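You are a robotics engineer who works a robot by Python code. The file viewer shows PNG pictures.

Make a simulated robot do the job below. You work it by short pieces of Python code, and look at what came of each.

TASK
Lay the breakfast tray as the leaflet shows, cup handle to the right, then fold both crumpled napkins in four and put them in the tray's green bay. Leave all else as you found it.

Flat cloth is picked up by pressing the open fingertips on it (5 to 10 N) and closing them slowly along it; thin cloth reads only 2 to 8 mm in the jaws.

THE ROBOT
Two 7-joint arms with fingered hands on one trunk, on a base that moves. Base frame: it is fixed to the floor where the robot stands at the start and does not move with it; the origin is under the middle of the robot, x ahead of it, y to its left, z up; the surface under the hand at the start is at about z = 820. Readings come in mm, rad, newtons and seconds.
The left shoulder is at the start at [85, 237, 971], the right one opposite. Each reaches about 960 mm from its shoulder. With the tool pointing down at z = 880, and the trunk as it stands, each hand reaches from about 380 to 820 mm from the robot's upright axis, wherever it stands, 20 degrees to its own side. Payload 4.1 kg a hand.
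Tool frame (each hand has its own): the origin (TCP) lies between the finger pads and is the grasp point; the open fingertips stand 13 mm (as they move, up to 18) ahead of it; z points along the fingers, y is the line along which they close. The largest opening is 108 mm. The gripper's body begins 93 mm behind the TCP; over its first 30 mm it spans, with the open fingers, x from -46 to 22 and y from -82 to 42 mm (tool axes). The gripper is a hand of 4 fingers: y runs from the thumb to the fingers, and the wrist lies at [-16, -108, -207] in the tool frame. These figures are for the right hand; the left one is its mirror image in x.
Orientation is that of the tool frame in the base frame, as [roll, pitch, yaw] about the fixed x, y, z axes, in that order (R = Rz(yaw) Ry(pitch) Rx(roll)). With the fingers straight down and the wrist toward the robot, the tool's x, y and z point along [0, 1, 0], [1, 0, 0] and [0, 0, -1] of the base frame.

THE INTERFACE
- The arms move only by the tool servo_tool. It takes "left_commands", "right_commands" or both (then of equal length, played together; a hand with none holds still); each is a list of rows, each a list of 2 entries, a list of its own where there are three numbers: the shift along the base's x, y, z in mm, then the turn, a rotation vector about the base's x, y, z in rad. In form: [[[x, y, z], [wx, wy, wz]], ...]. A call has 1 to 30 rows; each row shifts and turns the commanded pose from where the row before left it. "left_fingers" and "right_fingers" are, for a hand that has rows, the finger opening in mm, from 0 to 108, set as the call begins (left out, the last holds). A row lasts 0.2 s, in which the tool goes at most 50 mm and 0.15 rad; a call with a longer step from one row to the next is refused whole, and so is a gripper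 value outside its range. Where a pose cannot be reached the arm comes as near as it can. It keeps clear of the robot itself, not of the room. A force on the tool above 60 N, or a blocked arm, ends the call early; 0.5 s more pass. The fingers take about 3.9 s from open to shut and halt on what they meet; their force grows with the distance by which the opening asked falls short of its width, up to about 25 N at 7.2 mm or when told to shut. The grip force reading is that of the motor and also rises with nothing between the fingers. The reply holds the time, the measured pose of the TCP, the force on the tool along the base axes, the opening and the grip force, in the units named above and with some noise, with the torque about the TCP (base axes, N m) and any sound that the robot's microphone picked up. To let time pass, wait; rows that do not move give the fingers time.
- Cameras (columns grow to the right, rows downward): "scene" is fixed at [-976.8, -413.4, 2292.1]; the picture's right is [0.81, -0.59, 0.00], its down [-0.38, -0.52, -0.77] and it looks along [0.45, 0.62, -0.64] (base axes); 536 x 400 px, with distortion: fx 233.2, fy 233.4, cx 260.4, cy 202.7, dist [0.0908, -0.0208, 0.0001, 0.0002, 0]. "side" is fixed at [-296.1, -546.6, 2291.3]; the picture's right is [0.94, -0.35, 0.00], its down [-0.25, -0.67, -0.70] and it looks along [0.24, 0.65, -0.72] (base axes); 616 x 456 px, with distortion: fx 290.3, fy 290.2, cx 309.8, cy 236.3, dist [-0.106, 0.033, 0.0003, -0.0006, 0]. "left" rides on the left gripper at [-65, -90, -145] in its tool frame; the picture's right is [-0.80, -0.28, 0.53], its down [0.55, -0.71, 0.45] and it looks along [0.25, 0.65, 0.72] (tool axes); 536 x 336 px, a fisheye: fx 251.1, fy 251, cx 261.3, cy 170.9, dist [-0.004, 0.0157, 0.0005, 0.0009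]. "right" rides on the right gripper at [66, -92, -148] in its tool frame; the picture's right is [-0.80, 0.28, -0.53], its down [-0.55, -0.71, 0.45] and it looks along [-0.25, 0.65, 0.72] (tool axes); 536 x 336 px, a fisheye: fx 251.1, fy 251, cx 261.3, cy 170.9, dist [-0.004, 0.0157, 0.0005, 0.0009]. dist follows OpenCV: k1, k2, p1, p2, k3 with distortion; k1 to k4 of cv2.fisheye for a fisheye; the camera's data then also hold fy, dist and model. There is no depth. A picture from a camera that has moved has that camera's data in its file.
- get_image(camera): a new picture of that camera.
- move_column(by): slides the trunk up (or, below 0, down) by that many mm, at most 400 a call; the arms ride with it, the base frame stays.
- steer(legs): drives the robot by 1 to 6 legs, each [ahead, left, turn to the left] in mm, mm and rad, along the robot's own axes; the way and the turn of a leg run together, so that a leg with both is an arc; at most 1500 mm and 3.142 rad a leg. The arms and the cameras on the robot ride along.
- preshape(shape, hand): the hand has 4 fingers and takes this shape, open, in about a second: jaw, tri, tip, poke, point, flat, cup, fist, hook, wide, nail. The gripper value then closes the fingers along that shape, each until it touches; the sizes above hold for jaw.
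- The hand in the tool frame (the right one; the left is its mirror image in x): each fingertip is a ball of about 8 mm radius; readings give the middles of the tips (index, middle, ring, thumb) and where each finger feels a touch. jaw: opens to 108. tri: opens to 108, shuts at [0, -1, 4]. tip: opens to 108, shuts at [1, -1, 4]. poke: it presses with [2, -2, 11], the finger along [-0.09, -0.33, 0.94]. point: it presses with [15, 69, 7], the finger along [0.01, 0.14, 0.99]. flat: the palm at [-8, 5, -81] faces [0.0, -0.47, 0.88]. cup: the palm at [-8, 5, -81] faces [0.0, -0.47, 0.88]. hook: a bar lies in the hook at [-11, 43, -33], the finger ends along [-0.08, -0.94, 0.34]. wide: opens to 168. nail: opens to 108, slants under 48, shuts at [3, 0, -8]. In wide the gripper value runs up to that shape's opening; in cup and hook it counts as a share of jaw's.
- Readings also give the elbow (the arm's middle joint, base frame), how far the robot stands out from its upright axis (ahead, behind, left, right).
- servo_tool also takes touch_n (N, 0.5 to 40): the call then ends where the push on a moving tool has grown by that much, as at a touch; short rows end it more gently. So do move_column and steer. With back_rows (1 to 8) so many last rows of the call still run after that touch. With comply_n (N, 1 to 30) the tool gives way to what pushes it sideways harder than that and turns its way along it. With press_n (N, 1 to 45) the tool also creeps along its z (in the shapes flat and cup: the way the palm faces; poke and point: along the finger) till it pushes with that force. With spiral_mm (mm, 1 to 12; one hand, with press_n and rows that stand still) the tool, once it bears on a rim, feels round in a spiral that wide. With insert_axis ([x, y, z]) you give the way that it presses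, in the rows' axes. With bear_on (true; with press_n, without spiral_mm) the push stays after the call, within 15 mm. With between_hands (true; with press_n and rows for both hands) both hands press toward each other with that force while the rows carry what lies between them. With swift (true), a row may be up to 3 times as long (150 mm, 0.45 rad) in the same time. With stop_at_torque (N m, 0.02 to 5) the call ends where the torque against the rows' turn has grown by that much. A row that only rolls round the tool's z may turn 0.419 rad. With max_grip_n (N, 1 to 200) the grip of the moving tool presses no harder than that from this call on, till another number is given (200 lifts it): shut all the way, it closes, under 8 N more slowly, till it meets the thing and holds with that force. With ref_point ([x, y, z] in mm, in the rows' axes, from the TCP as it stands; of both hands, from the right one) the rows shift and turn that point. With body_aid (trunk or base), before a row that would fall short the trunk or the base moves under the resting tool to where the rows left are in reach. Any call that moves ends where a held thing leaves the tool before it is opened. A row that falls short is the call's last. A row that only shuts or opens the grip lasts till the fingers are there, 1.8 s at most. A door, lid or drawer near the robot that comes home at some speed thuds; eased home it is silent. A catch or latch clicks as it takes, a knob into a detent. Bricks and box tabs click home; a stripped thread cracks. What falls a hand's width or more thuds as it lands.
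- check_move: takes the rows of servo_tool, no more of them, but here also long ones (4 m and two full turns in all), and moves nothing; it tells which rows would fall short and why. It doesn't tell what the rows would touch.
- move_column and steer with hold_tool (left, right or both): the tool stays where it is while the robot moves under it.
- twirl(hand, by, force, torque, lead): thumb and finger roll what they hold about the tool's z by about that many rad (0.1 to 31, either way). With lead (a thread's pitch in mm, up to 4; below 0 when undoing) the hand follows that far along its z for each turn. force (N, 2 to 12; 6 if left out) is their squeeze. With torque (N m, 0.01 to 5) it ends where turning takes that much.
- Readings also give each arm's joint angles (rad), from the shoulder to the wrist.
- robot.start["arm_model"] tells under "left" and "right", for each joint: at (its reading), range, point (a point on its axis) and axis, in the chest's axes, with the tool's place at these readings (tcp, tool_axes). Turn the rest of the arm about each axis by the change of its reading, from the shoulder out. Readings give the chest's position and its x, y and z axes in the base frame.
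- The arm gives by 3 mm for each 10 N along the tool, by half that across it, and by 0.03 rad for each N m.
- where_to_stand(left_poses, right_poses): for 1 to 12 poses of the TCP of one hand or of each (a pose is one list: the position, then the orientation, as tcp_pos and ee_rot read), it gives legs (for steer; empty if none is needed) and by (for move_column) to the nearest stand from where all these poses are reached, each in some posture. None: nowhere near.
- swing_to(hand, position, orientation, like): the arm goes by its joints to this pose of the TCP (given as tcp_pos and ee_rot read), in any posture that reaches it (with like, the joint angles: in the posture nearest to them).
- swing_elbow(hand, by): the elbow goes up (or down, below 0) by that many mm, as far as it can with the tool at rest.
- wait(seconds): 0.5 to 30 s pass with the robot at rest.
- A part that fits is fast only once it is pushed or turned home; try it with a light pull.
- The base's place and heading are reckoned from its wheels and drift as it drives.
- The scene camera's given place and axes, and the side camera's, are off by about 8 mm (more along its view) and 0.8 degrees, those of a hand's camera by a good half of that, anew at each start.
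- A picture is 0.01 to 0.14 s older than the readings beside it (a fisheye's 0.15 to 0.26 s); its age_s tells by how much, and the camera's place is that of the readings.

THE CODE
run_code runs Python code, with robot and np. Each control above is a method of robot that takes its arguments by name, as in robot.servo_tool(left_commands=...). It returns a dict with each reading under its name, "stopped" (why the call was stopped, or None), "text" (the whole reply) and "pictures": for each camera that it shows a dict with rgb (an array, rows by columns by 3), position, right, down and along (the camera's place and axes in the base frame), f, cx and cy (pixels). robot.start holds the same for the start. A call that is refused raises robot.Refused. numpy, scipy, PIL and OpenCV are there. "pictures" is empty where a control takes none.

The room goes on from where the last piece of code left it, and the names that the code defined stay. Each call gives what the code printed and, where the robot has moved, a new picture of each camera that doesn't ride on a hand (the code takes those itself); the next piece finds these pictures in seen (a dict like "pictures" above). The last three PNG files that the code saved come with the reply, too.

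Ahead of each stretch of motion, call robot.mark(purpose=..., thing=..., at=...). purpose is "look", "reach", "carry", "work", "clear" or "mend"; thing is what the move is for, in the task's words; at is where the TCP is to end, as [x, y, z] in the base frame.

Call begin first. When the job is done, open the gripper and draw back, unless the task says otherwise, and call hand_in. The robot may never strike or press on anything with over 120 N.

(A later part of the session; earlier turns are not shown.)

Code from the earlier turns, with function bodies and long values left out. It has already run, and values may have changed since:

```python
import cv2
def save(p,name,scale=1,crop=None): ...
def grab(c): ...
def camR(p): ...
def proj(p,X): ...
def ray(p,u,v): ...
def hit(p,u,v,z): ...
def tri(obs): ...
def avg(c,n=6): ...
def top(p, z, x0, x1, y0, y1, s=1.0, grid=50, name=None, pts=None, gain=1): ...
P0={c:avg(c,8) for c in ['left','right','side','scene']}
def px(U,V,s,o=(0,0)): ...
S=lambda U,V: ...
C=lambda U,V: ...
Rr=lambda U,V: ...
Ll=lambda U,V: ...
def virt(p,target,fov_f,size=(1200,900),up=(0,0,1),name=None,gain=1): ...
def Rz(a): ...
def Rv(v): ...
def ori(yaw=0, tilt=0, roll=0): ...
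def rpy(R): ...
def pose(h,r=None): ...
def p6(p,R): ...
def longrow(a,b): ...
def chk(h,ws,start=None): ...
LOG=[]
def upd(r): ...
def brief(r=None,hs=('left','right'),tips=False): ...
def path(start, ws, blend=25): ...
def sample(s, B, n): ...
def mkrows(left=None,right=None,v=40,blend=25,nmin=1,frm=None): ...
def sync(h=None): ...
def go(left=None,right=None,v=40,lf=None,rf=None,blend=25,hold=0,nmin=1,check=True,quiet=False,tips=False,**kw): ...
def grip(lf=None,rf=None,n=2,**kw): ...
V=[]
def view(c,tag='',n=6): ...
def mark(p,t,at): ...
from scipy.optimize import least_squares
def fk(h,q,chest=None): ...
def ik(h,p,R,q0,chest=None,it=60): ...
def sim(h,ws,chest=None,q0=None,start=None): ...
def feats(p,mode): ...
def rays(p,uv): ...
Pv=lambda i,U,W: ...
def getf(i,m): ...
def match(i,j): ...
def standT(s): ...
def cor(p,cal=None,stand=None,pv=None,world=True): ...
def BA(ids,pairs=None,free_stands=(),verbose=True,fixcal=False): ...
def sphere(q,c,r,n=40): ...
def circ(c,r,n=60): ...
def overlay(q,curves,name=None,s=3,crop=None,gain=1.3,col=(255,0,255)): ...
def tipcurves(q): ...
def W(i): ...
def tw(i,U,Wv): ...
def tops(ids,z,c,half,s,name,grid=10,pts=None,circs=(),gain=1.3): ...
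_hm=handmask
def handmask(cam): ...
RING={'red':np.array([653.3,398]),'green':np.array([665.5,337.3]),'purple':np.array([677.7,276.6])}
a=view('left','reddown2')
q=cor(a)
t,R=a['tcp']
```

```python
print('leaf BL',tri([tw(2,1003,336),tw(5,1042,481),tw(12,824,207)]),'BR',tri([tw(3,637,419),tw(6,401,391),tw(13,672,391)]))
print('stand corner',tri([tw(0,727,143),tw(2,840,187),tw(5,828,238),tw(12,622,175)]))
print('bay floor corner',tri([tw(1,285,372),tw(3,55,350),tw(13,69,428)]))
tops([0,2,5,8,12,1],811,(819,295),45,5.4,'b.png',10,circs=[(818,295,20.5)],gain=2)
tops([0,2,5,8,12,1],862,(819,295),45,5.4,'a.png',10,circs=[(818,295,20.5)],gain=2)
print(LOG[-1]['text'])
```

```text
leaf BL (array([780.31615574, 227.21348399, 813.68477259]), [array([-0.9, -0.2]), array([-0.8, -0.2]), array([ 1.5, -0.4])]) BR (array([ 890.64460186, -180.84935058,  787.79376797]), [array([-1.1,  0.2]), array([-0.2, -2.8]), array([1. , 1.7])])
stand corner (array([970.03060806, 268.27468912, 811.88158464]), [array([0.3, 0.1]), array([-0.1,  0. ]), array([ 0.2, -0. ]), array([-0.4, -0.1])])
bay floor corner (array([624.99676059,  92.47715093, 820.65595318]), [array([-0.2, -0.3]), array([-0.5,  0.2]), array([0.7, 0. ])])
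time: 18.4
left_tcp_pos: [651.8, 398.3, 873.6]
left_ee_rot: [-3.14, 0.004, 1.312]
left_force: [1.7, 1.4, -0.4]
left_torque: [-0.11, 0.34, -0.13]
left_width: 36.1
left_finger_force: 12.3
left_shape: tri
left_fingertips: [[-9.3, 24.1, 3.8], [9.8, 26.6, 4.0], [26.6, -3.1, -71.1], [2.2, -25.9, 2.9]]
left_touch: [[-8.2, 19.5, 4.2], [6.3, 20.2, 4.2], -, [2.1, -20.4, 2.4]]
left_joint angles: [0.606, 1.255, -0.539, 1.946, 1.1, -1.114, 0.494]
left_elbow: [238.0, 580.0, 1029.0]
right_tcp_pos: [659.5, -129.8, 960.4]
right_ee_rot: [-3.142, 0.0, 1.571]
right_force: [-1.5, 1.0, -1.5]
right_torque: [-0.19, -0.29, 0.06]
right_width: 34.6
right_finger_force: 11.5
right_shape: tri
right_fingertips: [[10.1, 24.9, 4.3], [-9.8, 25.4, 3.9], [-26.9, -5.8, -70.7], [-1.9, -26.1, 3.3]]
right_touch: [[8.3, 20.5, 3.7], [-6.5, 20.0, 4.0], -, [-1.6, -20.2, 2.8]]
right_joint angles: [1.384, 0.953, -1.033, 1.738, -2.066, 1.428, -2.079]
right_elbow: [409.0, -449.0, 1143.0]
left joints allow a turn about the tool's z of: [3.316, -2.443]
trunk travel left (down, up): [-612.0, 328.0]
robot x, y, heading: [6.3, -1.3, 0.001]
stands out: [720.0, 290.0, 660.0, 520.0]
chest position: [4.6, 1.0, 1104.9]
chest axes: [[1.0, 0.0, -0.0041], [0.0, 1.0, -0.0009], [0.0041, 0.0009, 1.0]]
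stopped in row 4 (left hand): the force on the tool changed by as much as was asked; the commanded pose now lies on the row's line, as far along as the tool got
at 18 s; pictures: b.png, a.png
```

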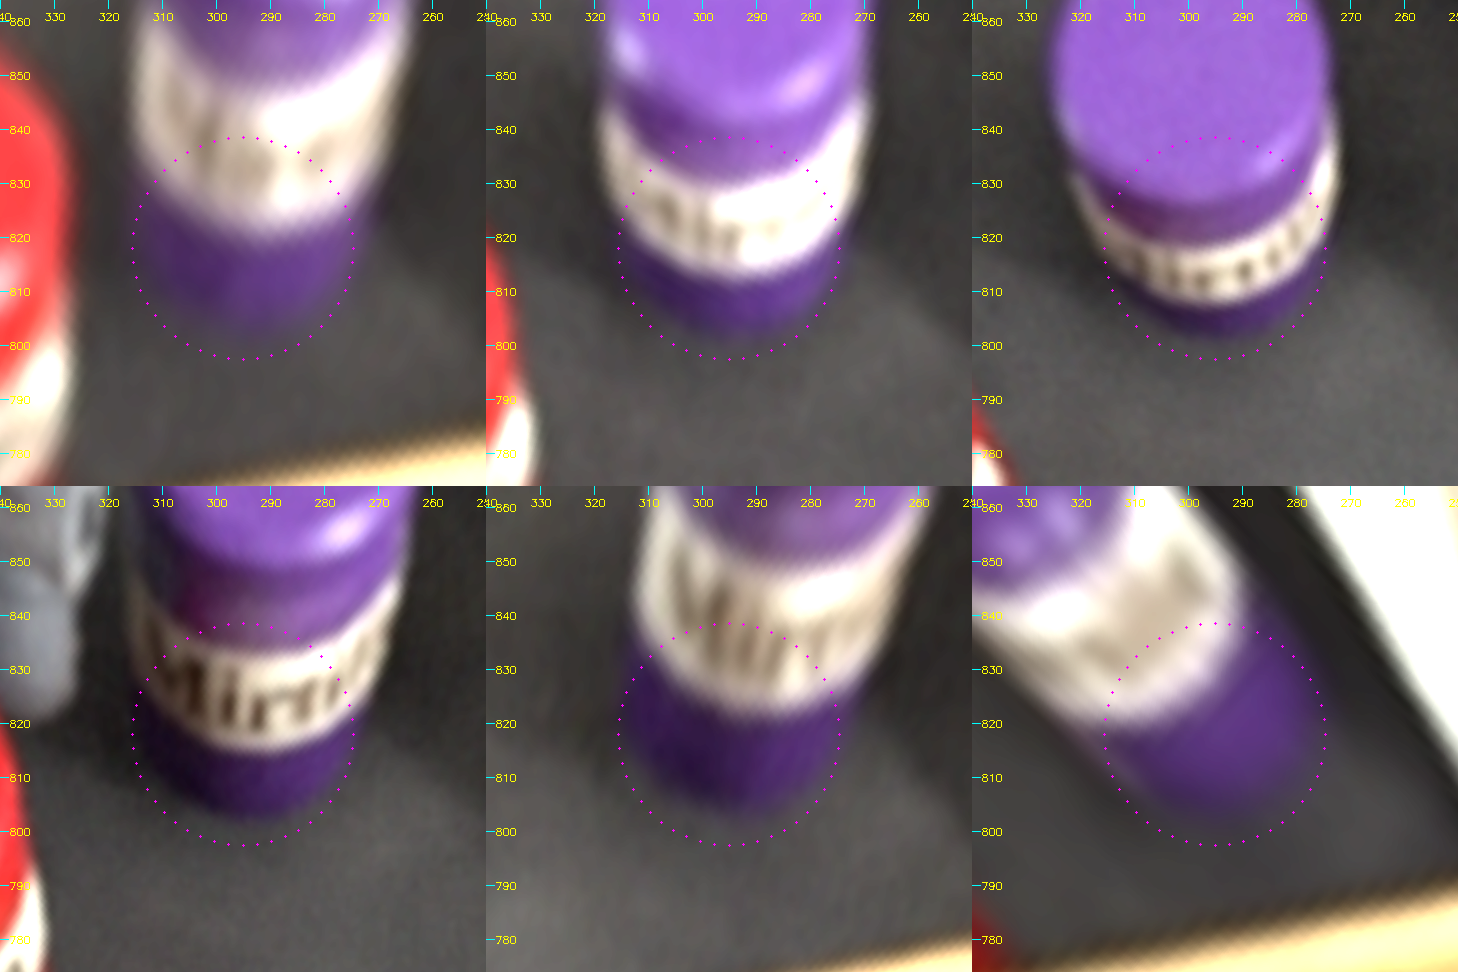

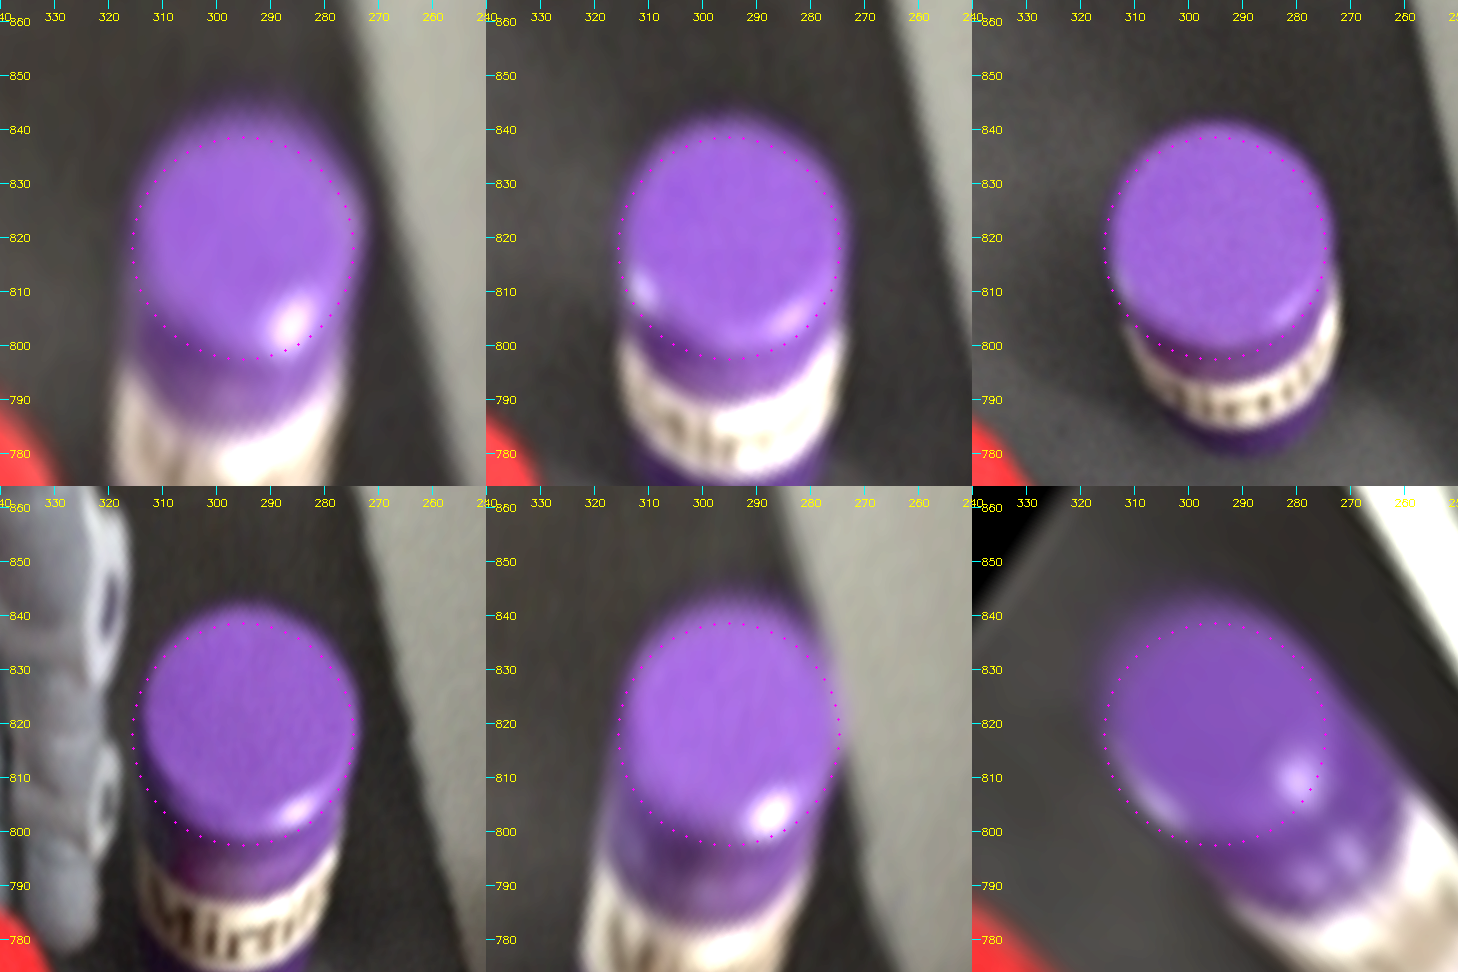

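```python
go(left=[([652,397.8,862.5],None)],v=5,blend=2,touch_n=12,hold=2,tips=True)
a=view('left','reddown3');q=cor(a);t,R=a['tcp']
overlay(q,[circ(np.r_[r,836],24.5) for r in RING.values()],'a.png',s=4,crop=(170,90,400,330));
```

```text
t 20.3 stopped: None | base [6.3, -1.3, 0.001] chest z 1104.9
  left [652.2 397.9 864.2] rot [ -0.2   0.2 -14.9] F [0.3, 3.0, 5.5] T [-0.06, 0.31, -0.02] w 36.0 g 11.7 q [0.597, 1.244, -0.546, 1.939, 1.082, -1.103, 0.492] elb [238.0, 579.0, 1024.0]
    tips [[-9.9, 24.7, 4.6], [9.8, 26.6, 4.0], [26.6, -3.1, -71.1], [2.2, -25.9, 2.9]]
   > left_mean force: [0.31, 2.83, 5.67]
   > left_touch: [[-7.5, 19.0, 3.9], [7.0, 21.4, 3.7], -, [1.4, -20.0, 3.5]]
   > right_mean force: [-1.37, 1.01, -1.67]
   > right_touch: [[8.1, 20.3, 4.9], [-5.9, 20.3, 4.6], -, [-2.0, -20.4, 3.5]]
   > left joints allow a turn about the tool's z of: [3.316, -2.443]
  err left [0.2 0.1 1.7] [ 0.001  0.002 -0.001]
at 20 s; pictures: scene, side, a.png
```

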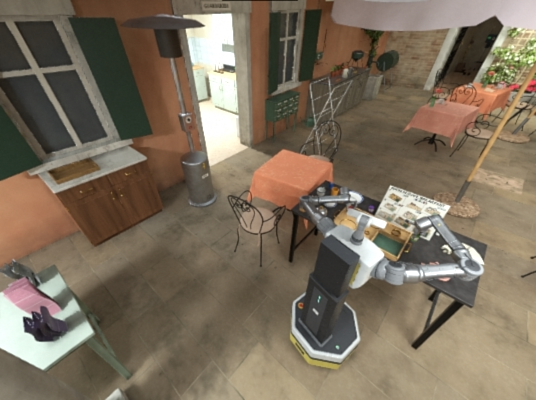

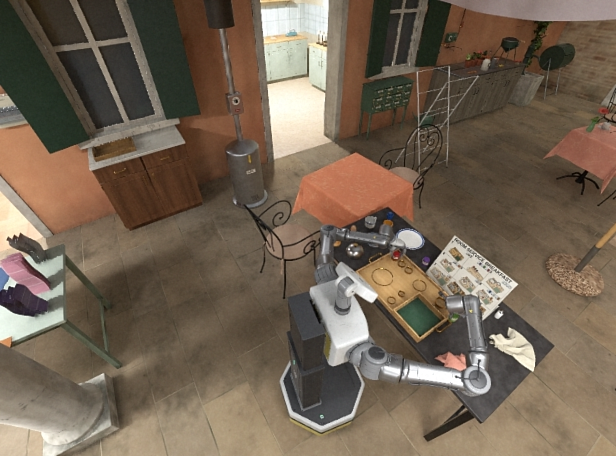

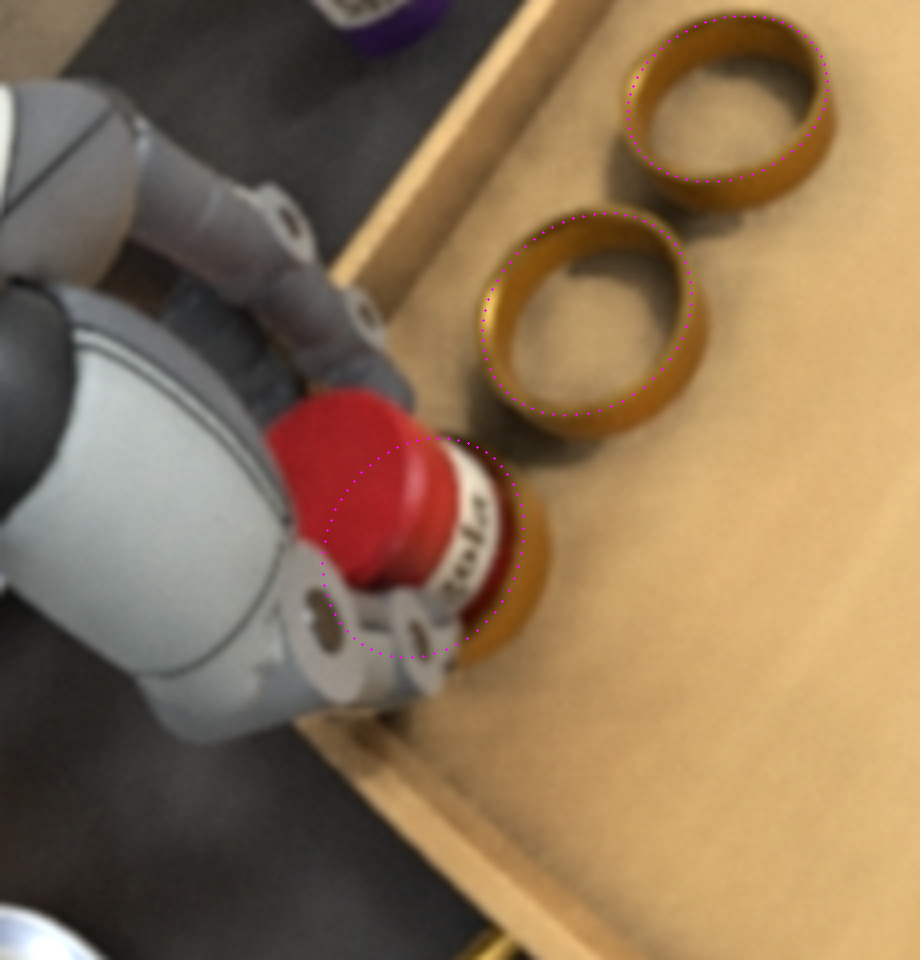

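```python
def out(h,w,n=2):
    r=upd(robot.servo_tool(**{h+'_commands':[[[0,0,0],[0,0,0]]]*n,h+'_fingers':w}));return r
mark('clear','red jam jar',[652,398,905])
out('left',60,1);brief(hs=['left'],tips=True)
mark('reach','purple jam jar',[820,294.3,855])
go(left=[([652,398,912],None),([819.5,294.3,915],ori(0)),([819.5,294.3,855],None)],v=35,blend=20,tips=True)
a=view('left','atpurple')
q=cor(a);overlay(q,tipcurves(q)+[circ([820.5,294.3,862],20.5)],'a.png',s=2.5)
```

```text
t 21.8 stopped: None | base [6.3, -1.3, 0.001] chest z 1104.9
  left [652.  397.5 862.3] rot [ -0.2   0.1 -14.8] F [-0.8, 1.9, 1.6] T [-0.19, -0.08, 0.03] w 58.9 g 0.0 q [0.592, 1.243, -0.546, 1.941, 1.079, -1.1, 0.494] elb [237.0, 579.0, 1023.0]
    tips [[-9.9, 37.1, 4.2], [9.7, 38.2, 3.1], [26.2, -8.5, -60.4], [2.9, -38.3, 2.7]]
   > left_mean force: [-0.15, 1.94, 2.88]
   > right_mean force: [-1.36, 0.99, -1.68]
   > right_touch: [[8.6, 20.6, 4.5], [-6.7, 20.2, 3.6], -, [-1.7, -20.2, 3.1]]
   > left joints allow a turn about the tool's z of: [3.316, -2.443]
t 24.5 stopped: None | base [6.3, -1.3, 0.001] chest z 1104.9
  left [819.8 293.8 854.9] rot [0.2 0.2 0.1] F [-2.2, 1.4, 1.1] T [-0.13, -0.27, 0.08] w 59.2 g 0.0 q [1.004, 0.775, -0.777, 1.382, 0.794, -1.223, 0.695] elb [396.0, 435.0, 999.0]
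    tips [[-9.9, 37.1, 4.2], [9.7, 38.2, 3.1], [26.2, -8.5, -60.4], [2.9, -38.3, 2.7]]
   > right_touch: [[7.7, 19.9, 4.6], [-6.8, 20.2, 4.6], -, [-1.6, -19.9, 3.5]]
   > left joints allow a turn about the tool's z of: [1.222, -1.571]
  err left [ 0.3 -0.5 -0.1] [0.004 0.004 0.001]
at 24 s; pictures: scene, side, a.png
```

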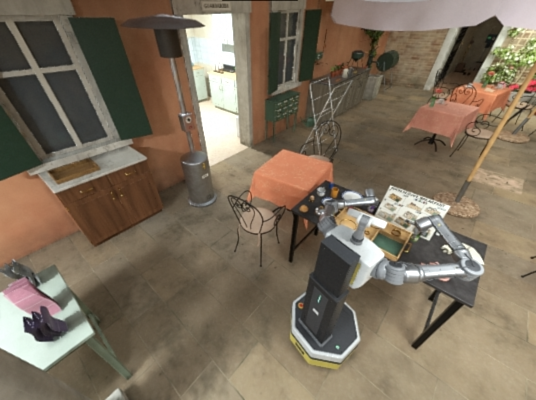

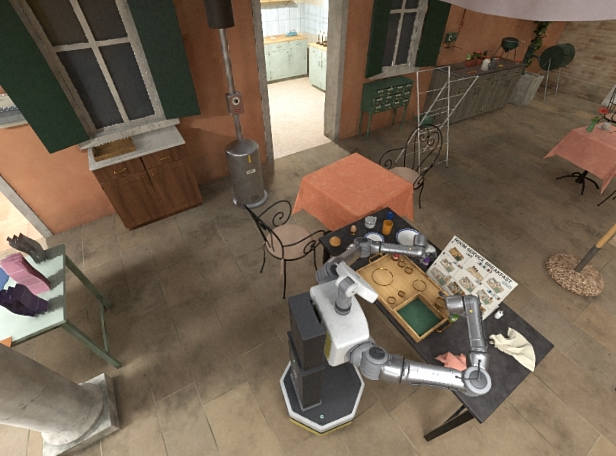

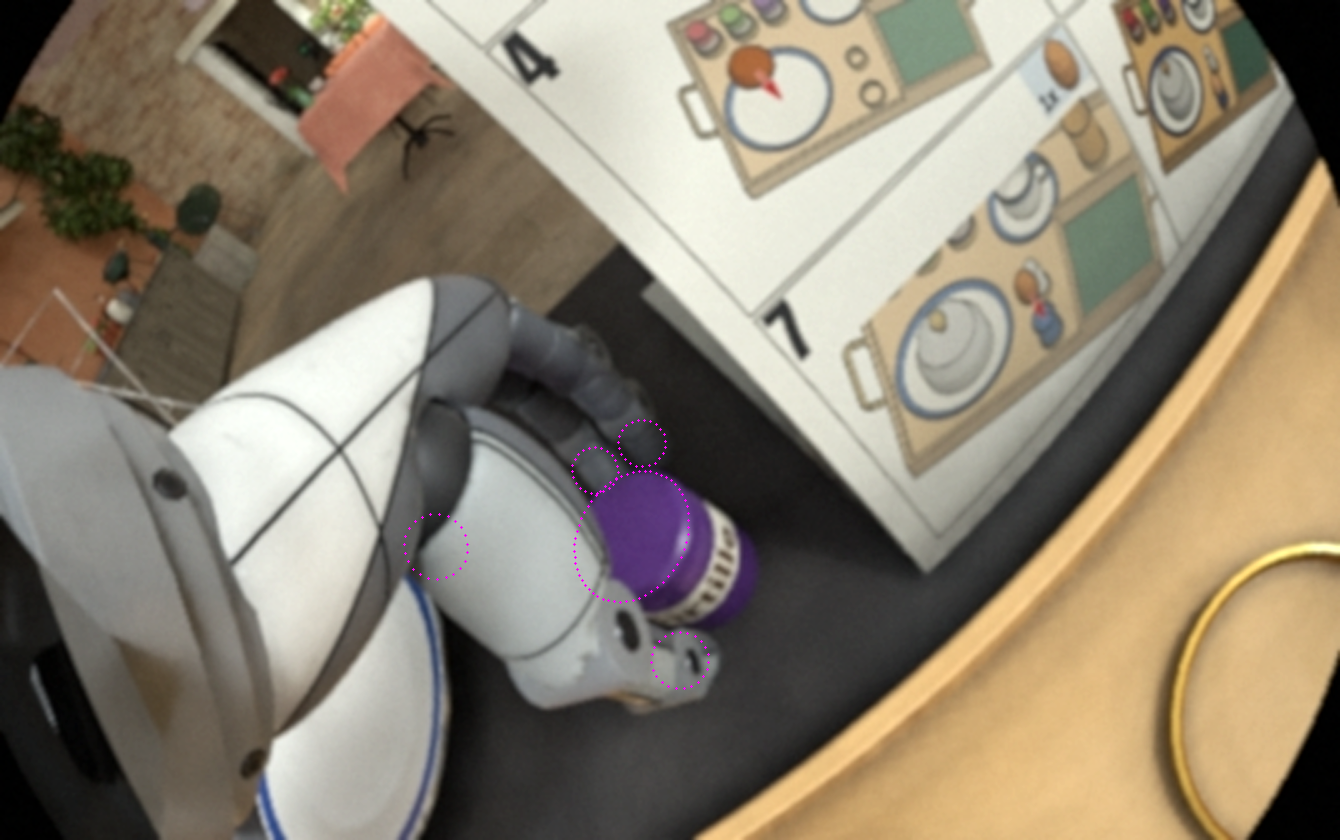

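```python
grip(lf=25,n=1,max_grip_n=12)
mark('carry','purple jam jar',[676.5,276.6,864])
go(left=[([819.5,294.3,925],None),([676.5,276.6,925],None),([676.5,276.6,886],None)],v=35,blend=20,tips=True)
a=view('left','purpleover');q=cor(a);t,R=a['tcp']
overlay(q,[circ(t+[1,0,7],20.5),circ(t+[1,0,-43],18),circ(np.r_[RING['purple'],836],25),circ(np.r_[RING['purple'],820],25)],'a.png',s=8,crop=(225,175,335,275),gain=1.6)
c=view('side');top(cor(c),812,250,1000,250,950,1.9,50,'c.png',gain=1.2);save(c,'b.png',10,(320,200,440,280))
```

```text
t 26.0 stopped: None | base [6.3, -1.3, 0.001] chest z 1104.9
  left [819.6 294.  855.2] rot [0.2 0.2 0.1] F [0.5, 0.6, 2.2] T [-0.05, 0.13, 0.03] w 33.6 g 12.2 q [1.002, 0.777, -0.777, 1.384, 0.794, -1.223, 0.695] elb [396.0, 435.0, 999.0]
    tips [[-9.5, 24.2, 5.5], [8.9, 25.1, 4.4], [27.2, -8.3, -65.4], [1.1, -26.3, 3.1]]
   > left_mean force: [-1.24, 1.37, 1.54]
   > left_touch: [[-7.7, 19.4, 4.8], [6.3, 19.8, 4.6], -, [1.9, -20.0, 2.9]]
   > right_mean force: [-1.16, 0.64, -1.29]
   > right_touch: [[8.2, 19.9, 4.4], [-7.0, 20.1, 3.7], -, [-1.6, -19.9, 3.3]]
   > left joints allow a turn about the tool's z of: [1.222, -1.571]
t 28.5 stopped: None | base [6.3, -1.3, 0.001] chest z 1104.0
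  left [676.1 276.5 886. ] rot [0.2 0.2 0.1] F [0.1, 1.6, 1.8] T [-0.2, 0.27, 0.03] w 34.4 g 11.9 q [0.81, 0.993, -0.698, 2.011, 0.777, -1.457, 0.983] elb [325.0, 514.0, 992.0]
    tips [[-8.7, 24.3, 4.6], [8.9, 25.1, 4.4], [27.2, -3.9, -70.8], [1.1, -26.3, 3.1]]
   > left_touch: [[-8.2, 19.1, 4.6], [6.9, 20.3, 3.8], -, [2.3, -21.5, 2.6]]
   > right_touch: [[7.8, 20.8, 3.9], [-7.7, 20.2, 4.2], -, [-1.9, -19.5, 3.6]]
   > left joints allow a turn about the tool's z of: [3.665, -2.094]
  err left [-0.4 -0.1  0. ] [0.004 0.004 0.001]
at 28 s; pictures: scene, side, a.png, c.png, b.png
```

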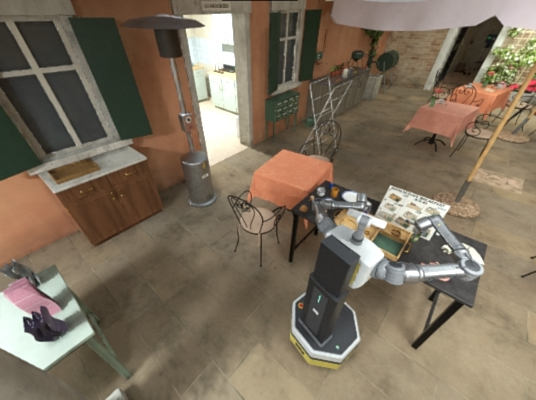

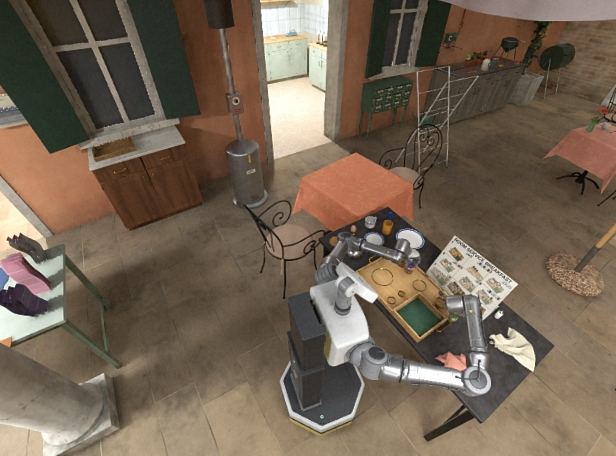

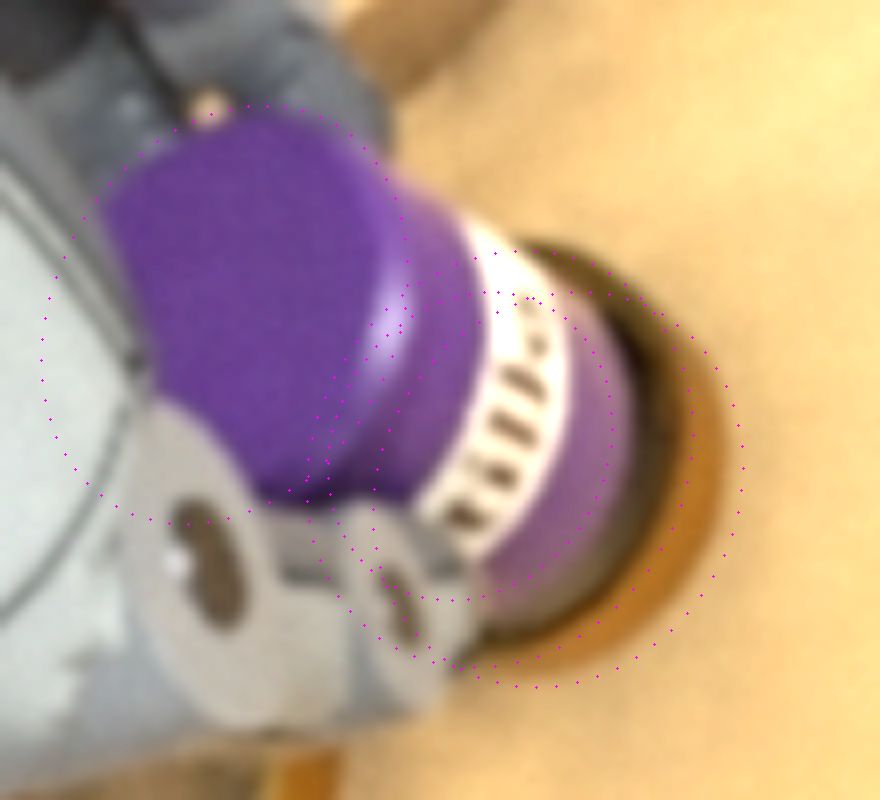

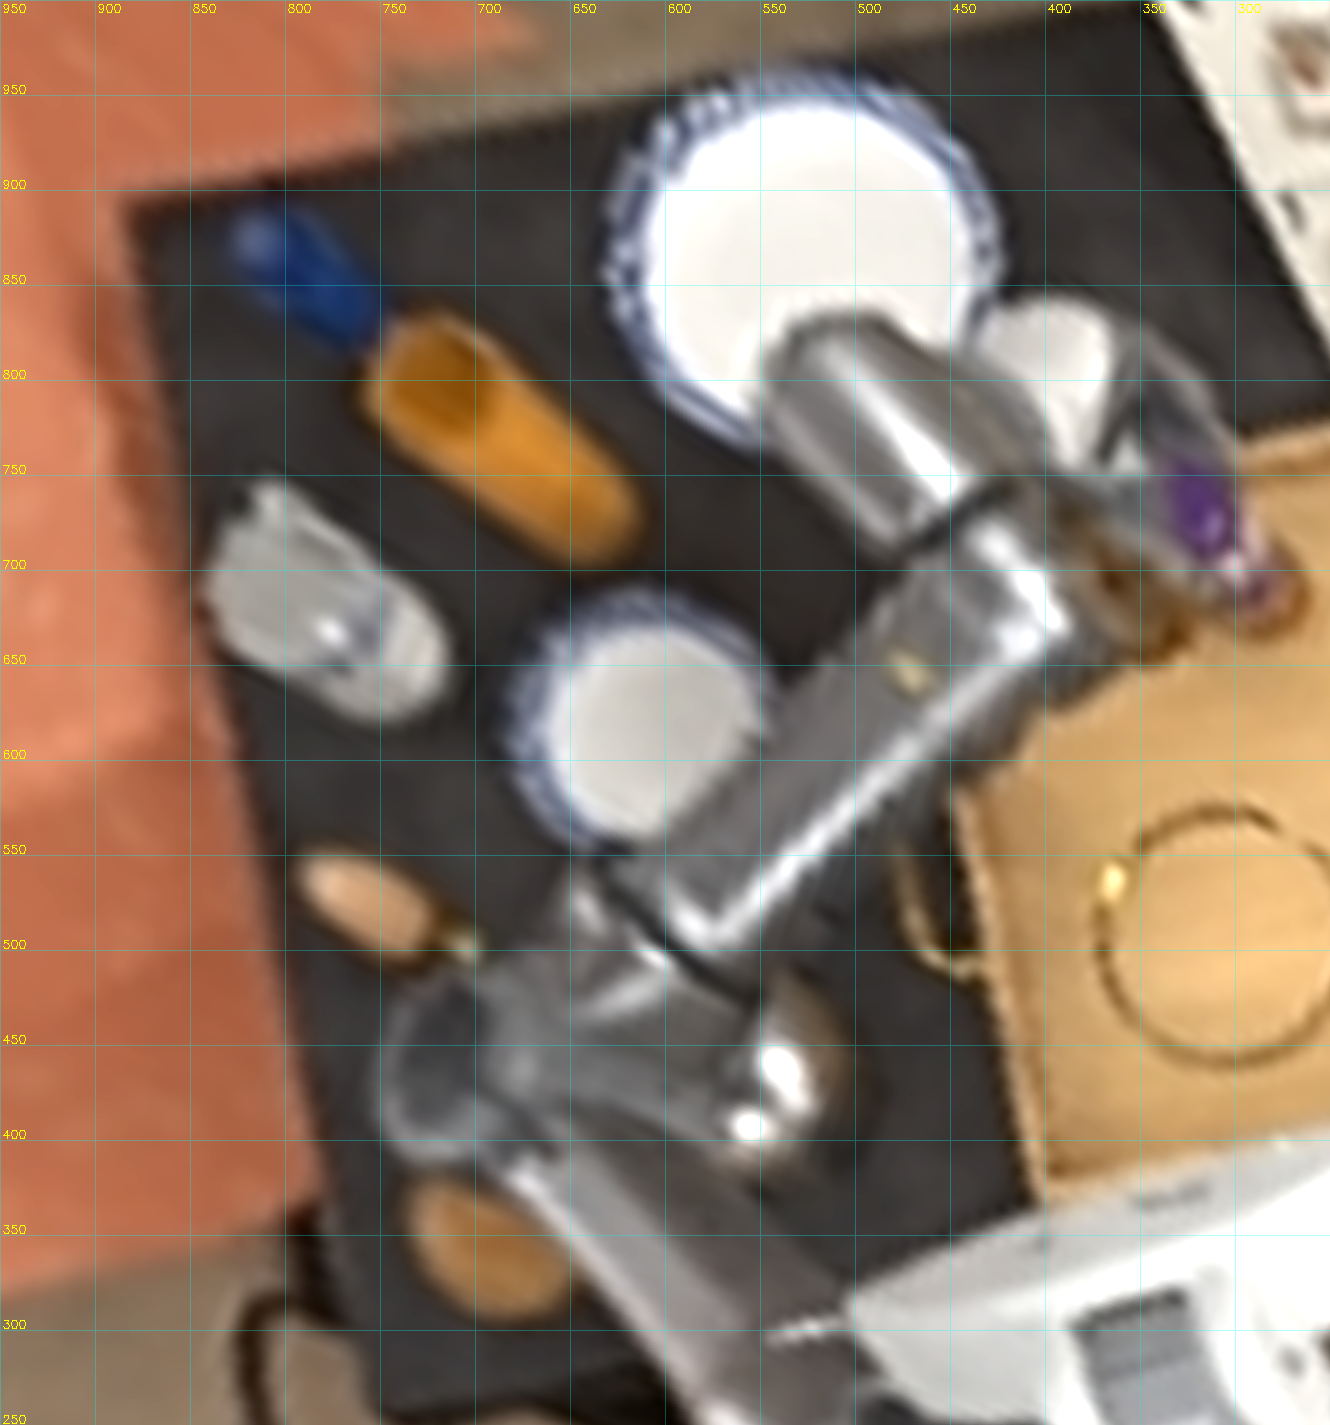

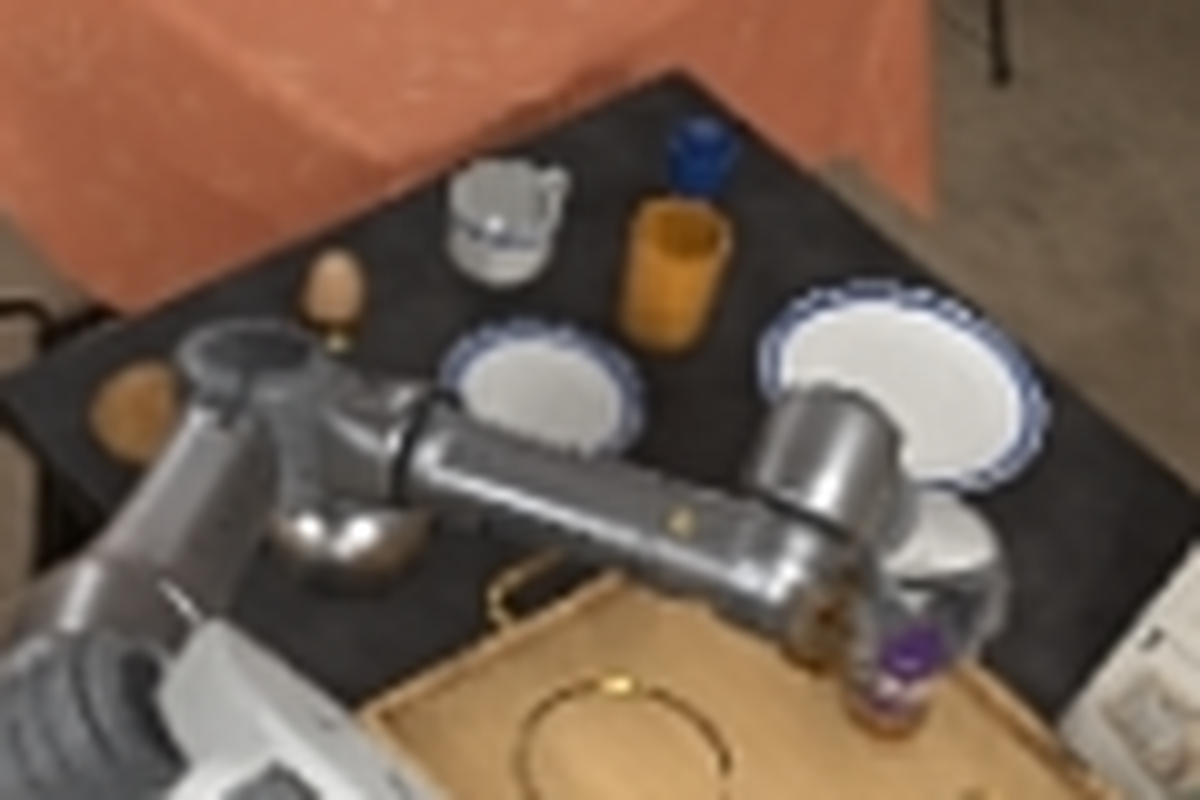

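```python
go(left=[([678,277,882],None),([678,277,863.5],None)],v=5,blend=2,touch_n=12,hold=1,tips=True)
a=view('left','purpledown');save(a,'a.png',2.5)
```

```text
t 30.6 stopped: None | base [6.3, -1.3, 0.001] chest z 1104.1
  left [678.  276.9 864.7] rot [0.2 0.2 0.1] F [0.0, 1.2, 5.1] T [-0.08, 0.23, 0.1] w 34.4 g 12.2 q [0.78, 0.977, -0.714, 1.991, 0.737, -1.424, 0.979] elb [321.0, 512.0, 981.0]
    tips [[-8.7, 24.3, 4.6], [8.9, 25.1, 4.4], [27.2, -3.9, -70.8], [1.1, -26.3, 3.1]]
   > left_touch: [[-9.0, 17.6, 3.8], [7.3, 20.2, 4.0], -, [2.8, -20.5, 2.5]]
   > right_touch: [[7.7, 20.5, 3.8], [-7.4, 20.6, 4.1], -, [-1.7, -20.4, 2.8]]
   > left joints allow a turn about the tool's z of: [3.665, -1.92]
  err left [ 0.  -0.1  1.2] [0.004 0.004 0.001]
at 31 s; pictures: scene, side, a.png
```

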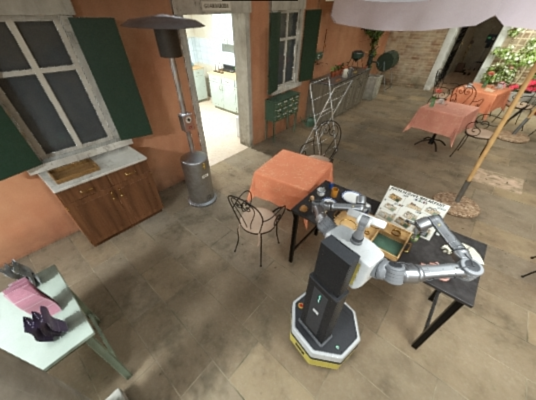

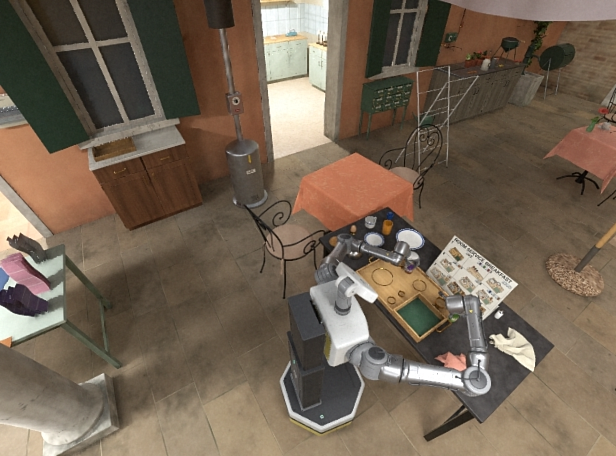

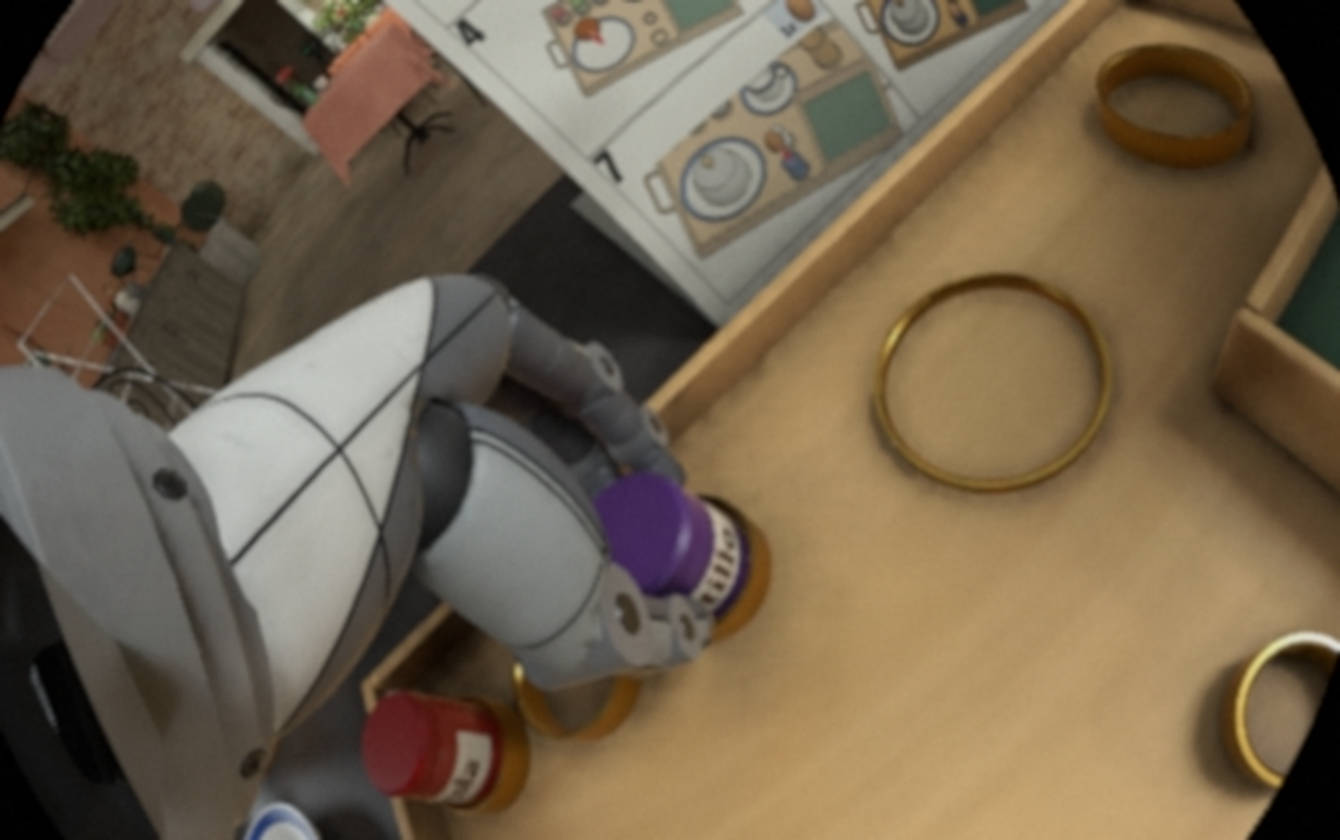

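```python
mark('clear','purple jam jar',[678,277,905])
out('left',60,1)
print([(p['id'],p['cam'],p['tag']) for p in V[15:]])
from scipy.ndimage import map_coordinates as mc
def edgepts(q,c,r,rng=5,angs=None,sign=-1,mask=True,thr=12,ch=None):
    # edge along radial lines in the plane z=c[2]; sign -1: brighter inside
    g=q['rgb'].astype(float);g=g.mean(2) if ch is None else g@np.array(ch,float)
    m=_hm(q['cam']) if (mask and q['cam'] in('left','right')) else np.full(g.shape,255,np.uint8)
    out_=[]
    for a in (np.radians(angs) if angs is not None else np.linspace(0,2*np.pi,120,endpoint=False)):
        rr=np.linspace(r-rng,r+rng,41);X=np.array(c,float)+rr[:,None]*[np.cos(a),np.sin(a),0];uv=proj(q,X)
        if uv.min()<2 or uv[:,0].max()>g.shape[1]-3 or uv[:,1].max()>g.shape[0]-3: continue
        if m[uv[:,1].astype(int),uv[:,0].astype(int)].min()==0: continue
        pr=mc(g,[uv[:,1],uv[:,0]],order=3);d=np.gradient(pr)*sign;k=np.argmax(d)
        if 0<k<40 and d[k]*4>thr*rng/5: out_.append(uv[k])
    return np.array(out_)
def fitcircle(obs,x0,fixz=False,fixr=False):
    D=[(q,rays(q,e)@camR(q)) for q,e in obs if len(e)]
    def res(x):
        z=x0[2] if fixz else x[2];r=x0[3] if fixr else x[3];o=[]
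        for q,w in D:
            X=q['position']+w*((z-q['position'][2])/w[:,2])[:,None];o.append(np.hypot(X[:,0]-x[0],X[:,1]-x[1])-r)
        return np.concatenate(o)
    s=least_squares(res,np.array(x0,float),loss='cauchy',f_scale=.7)
    return np.round(s.x,1),round(float(np.median(np.abs(s.fun))),2),len(s.fun)
tops([0,2,5,12,18,7],830,(850,520),125,2,'a.png',20,circs=[(848,518,98)])
tops([0,2,12,5,7,20],826,(600,595),100,2.5,'b.png',20,circs=[(600,595,65)])
sc=P0['scene'];save(sc,'c.png',8,(220,170,380,300))
```

```text
[(15, 'left', 'reddown'), (16, 'left', 'reddown2'), (17, 'left', 'reddown3'), (18, 'left', 'atpurple'), (19, 'left', 'purpleover'), (20, 'side', ''), (21, 'left', 'purpledown')]
at 32 s; pictures: scene, side, a.png, b.png, c.png
```

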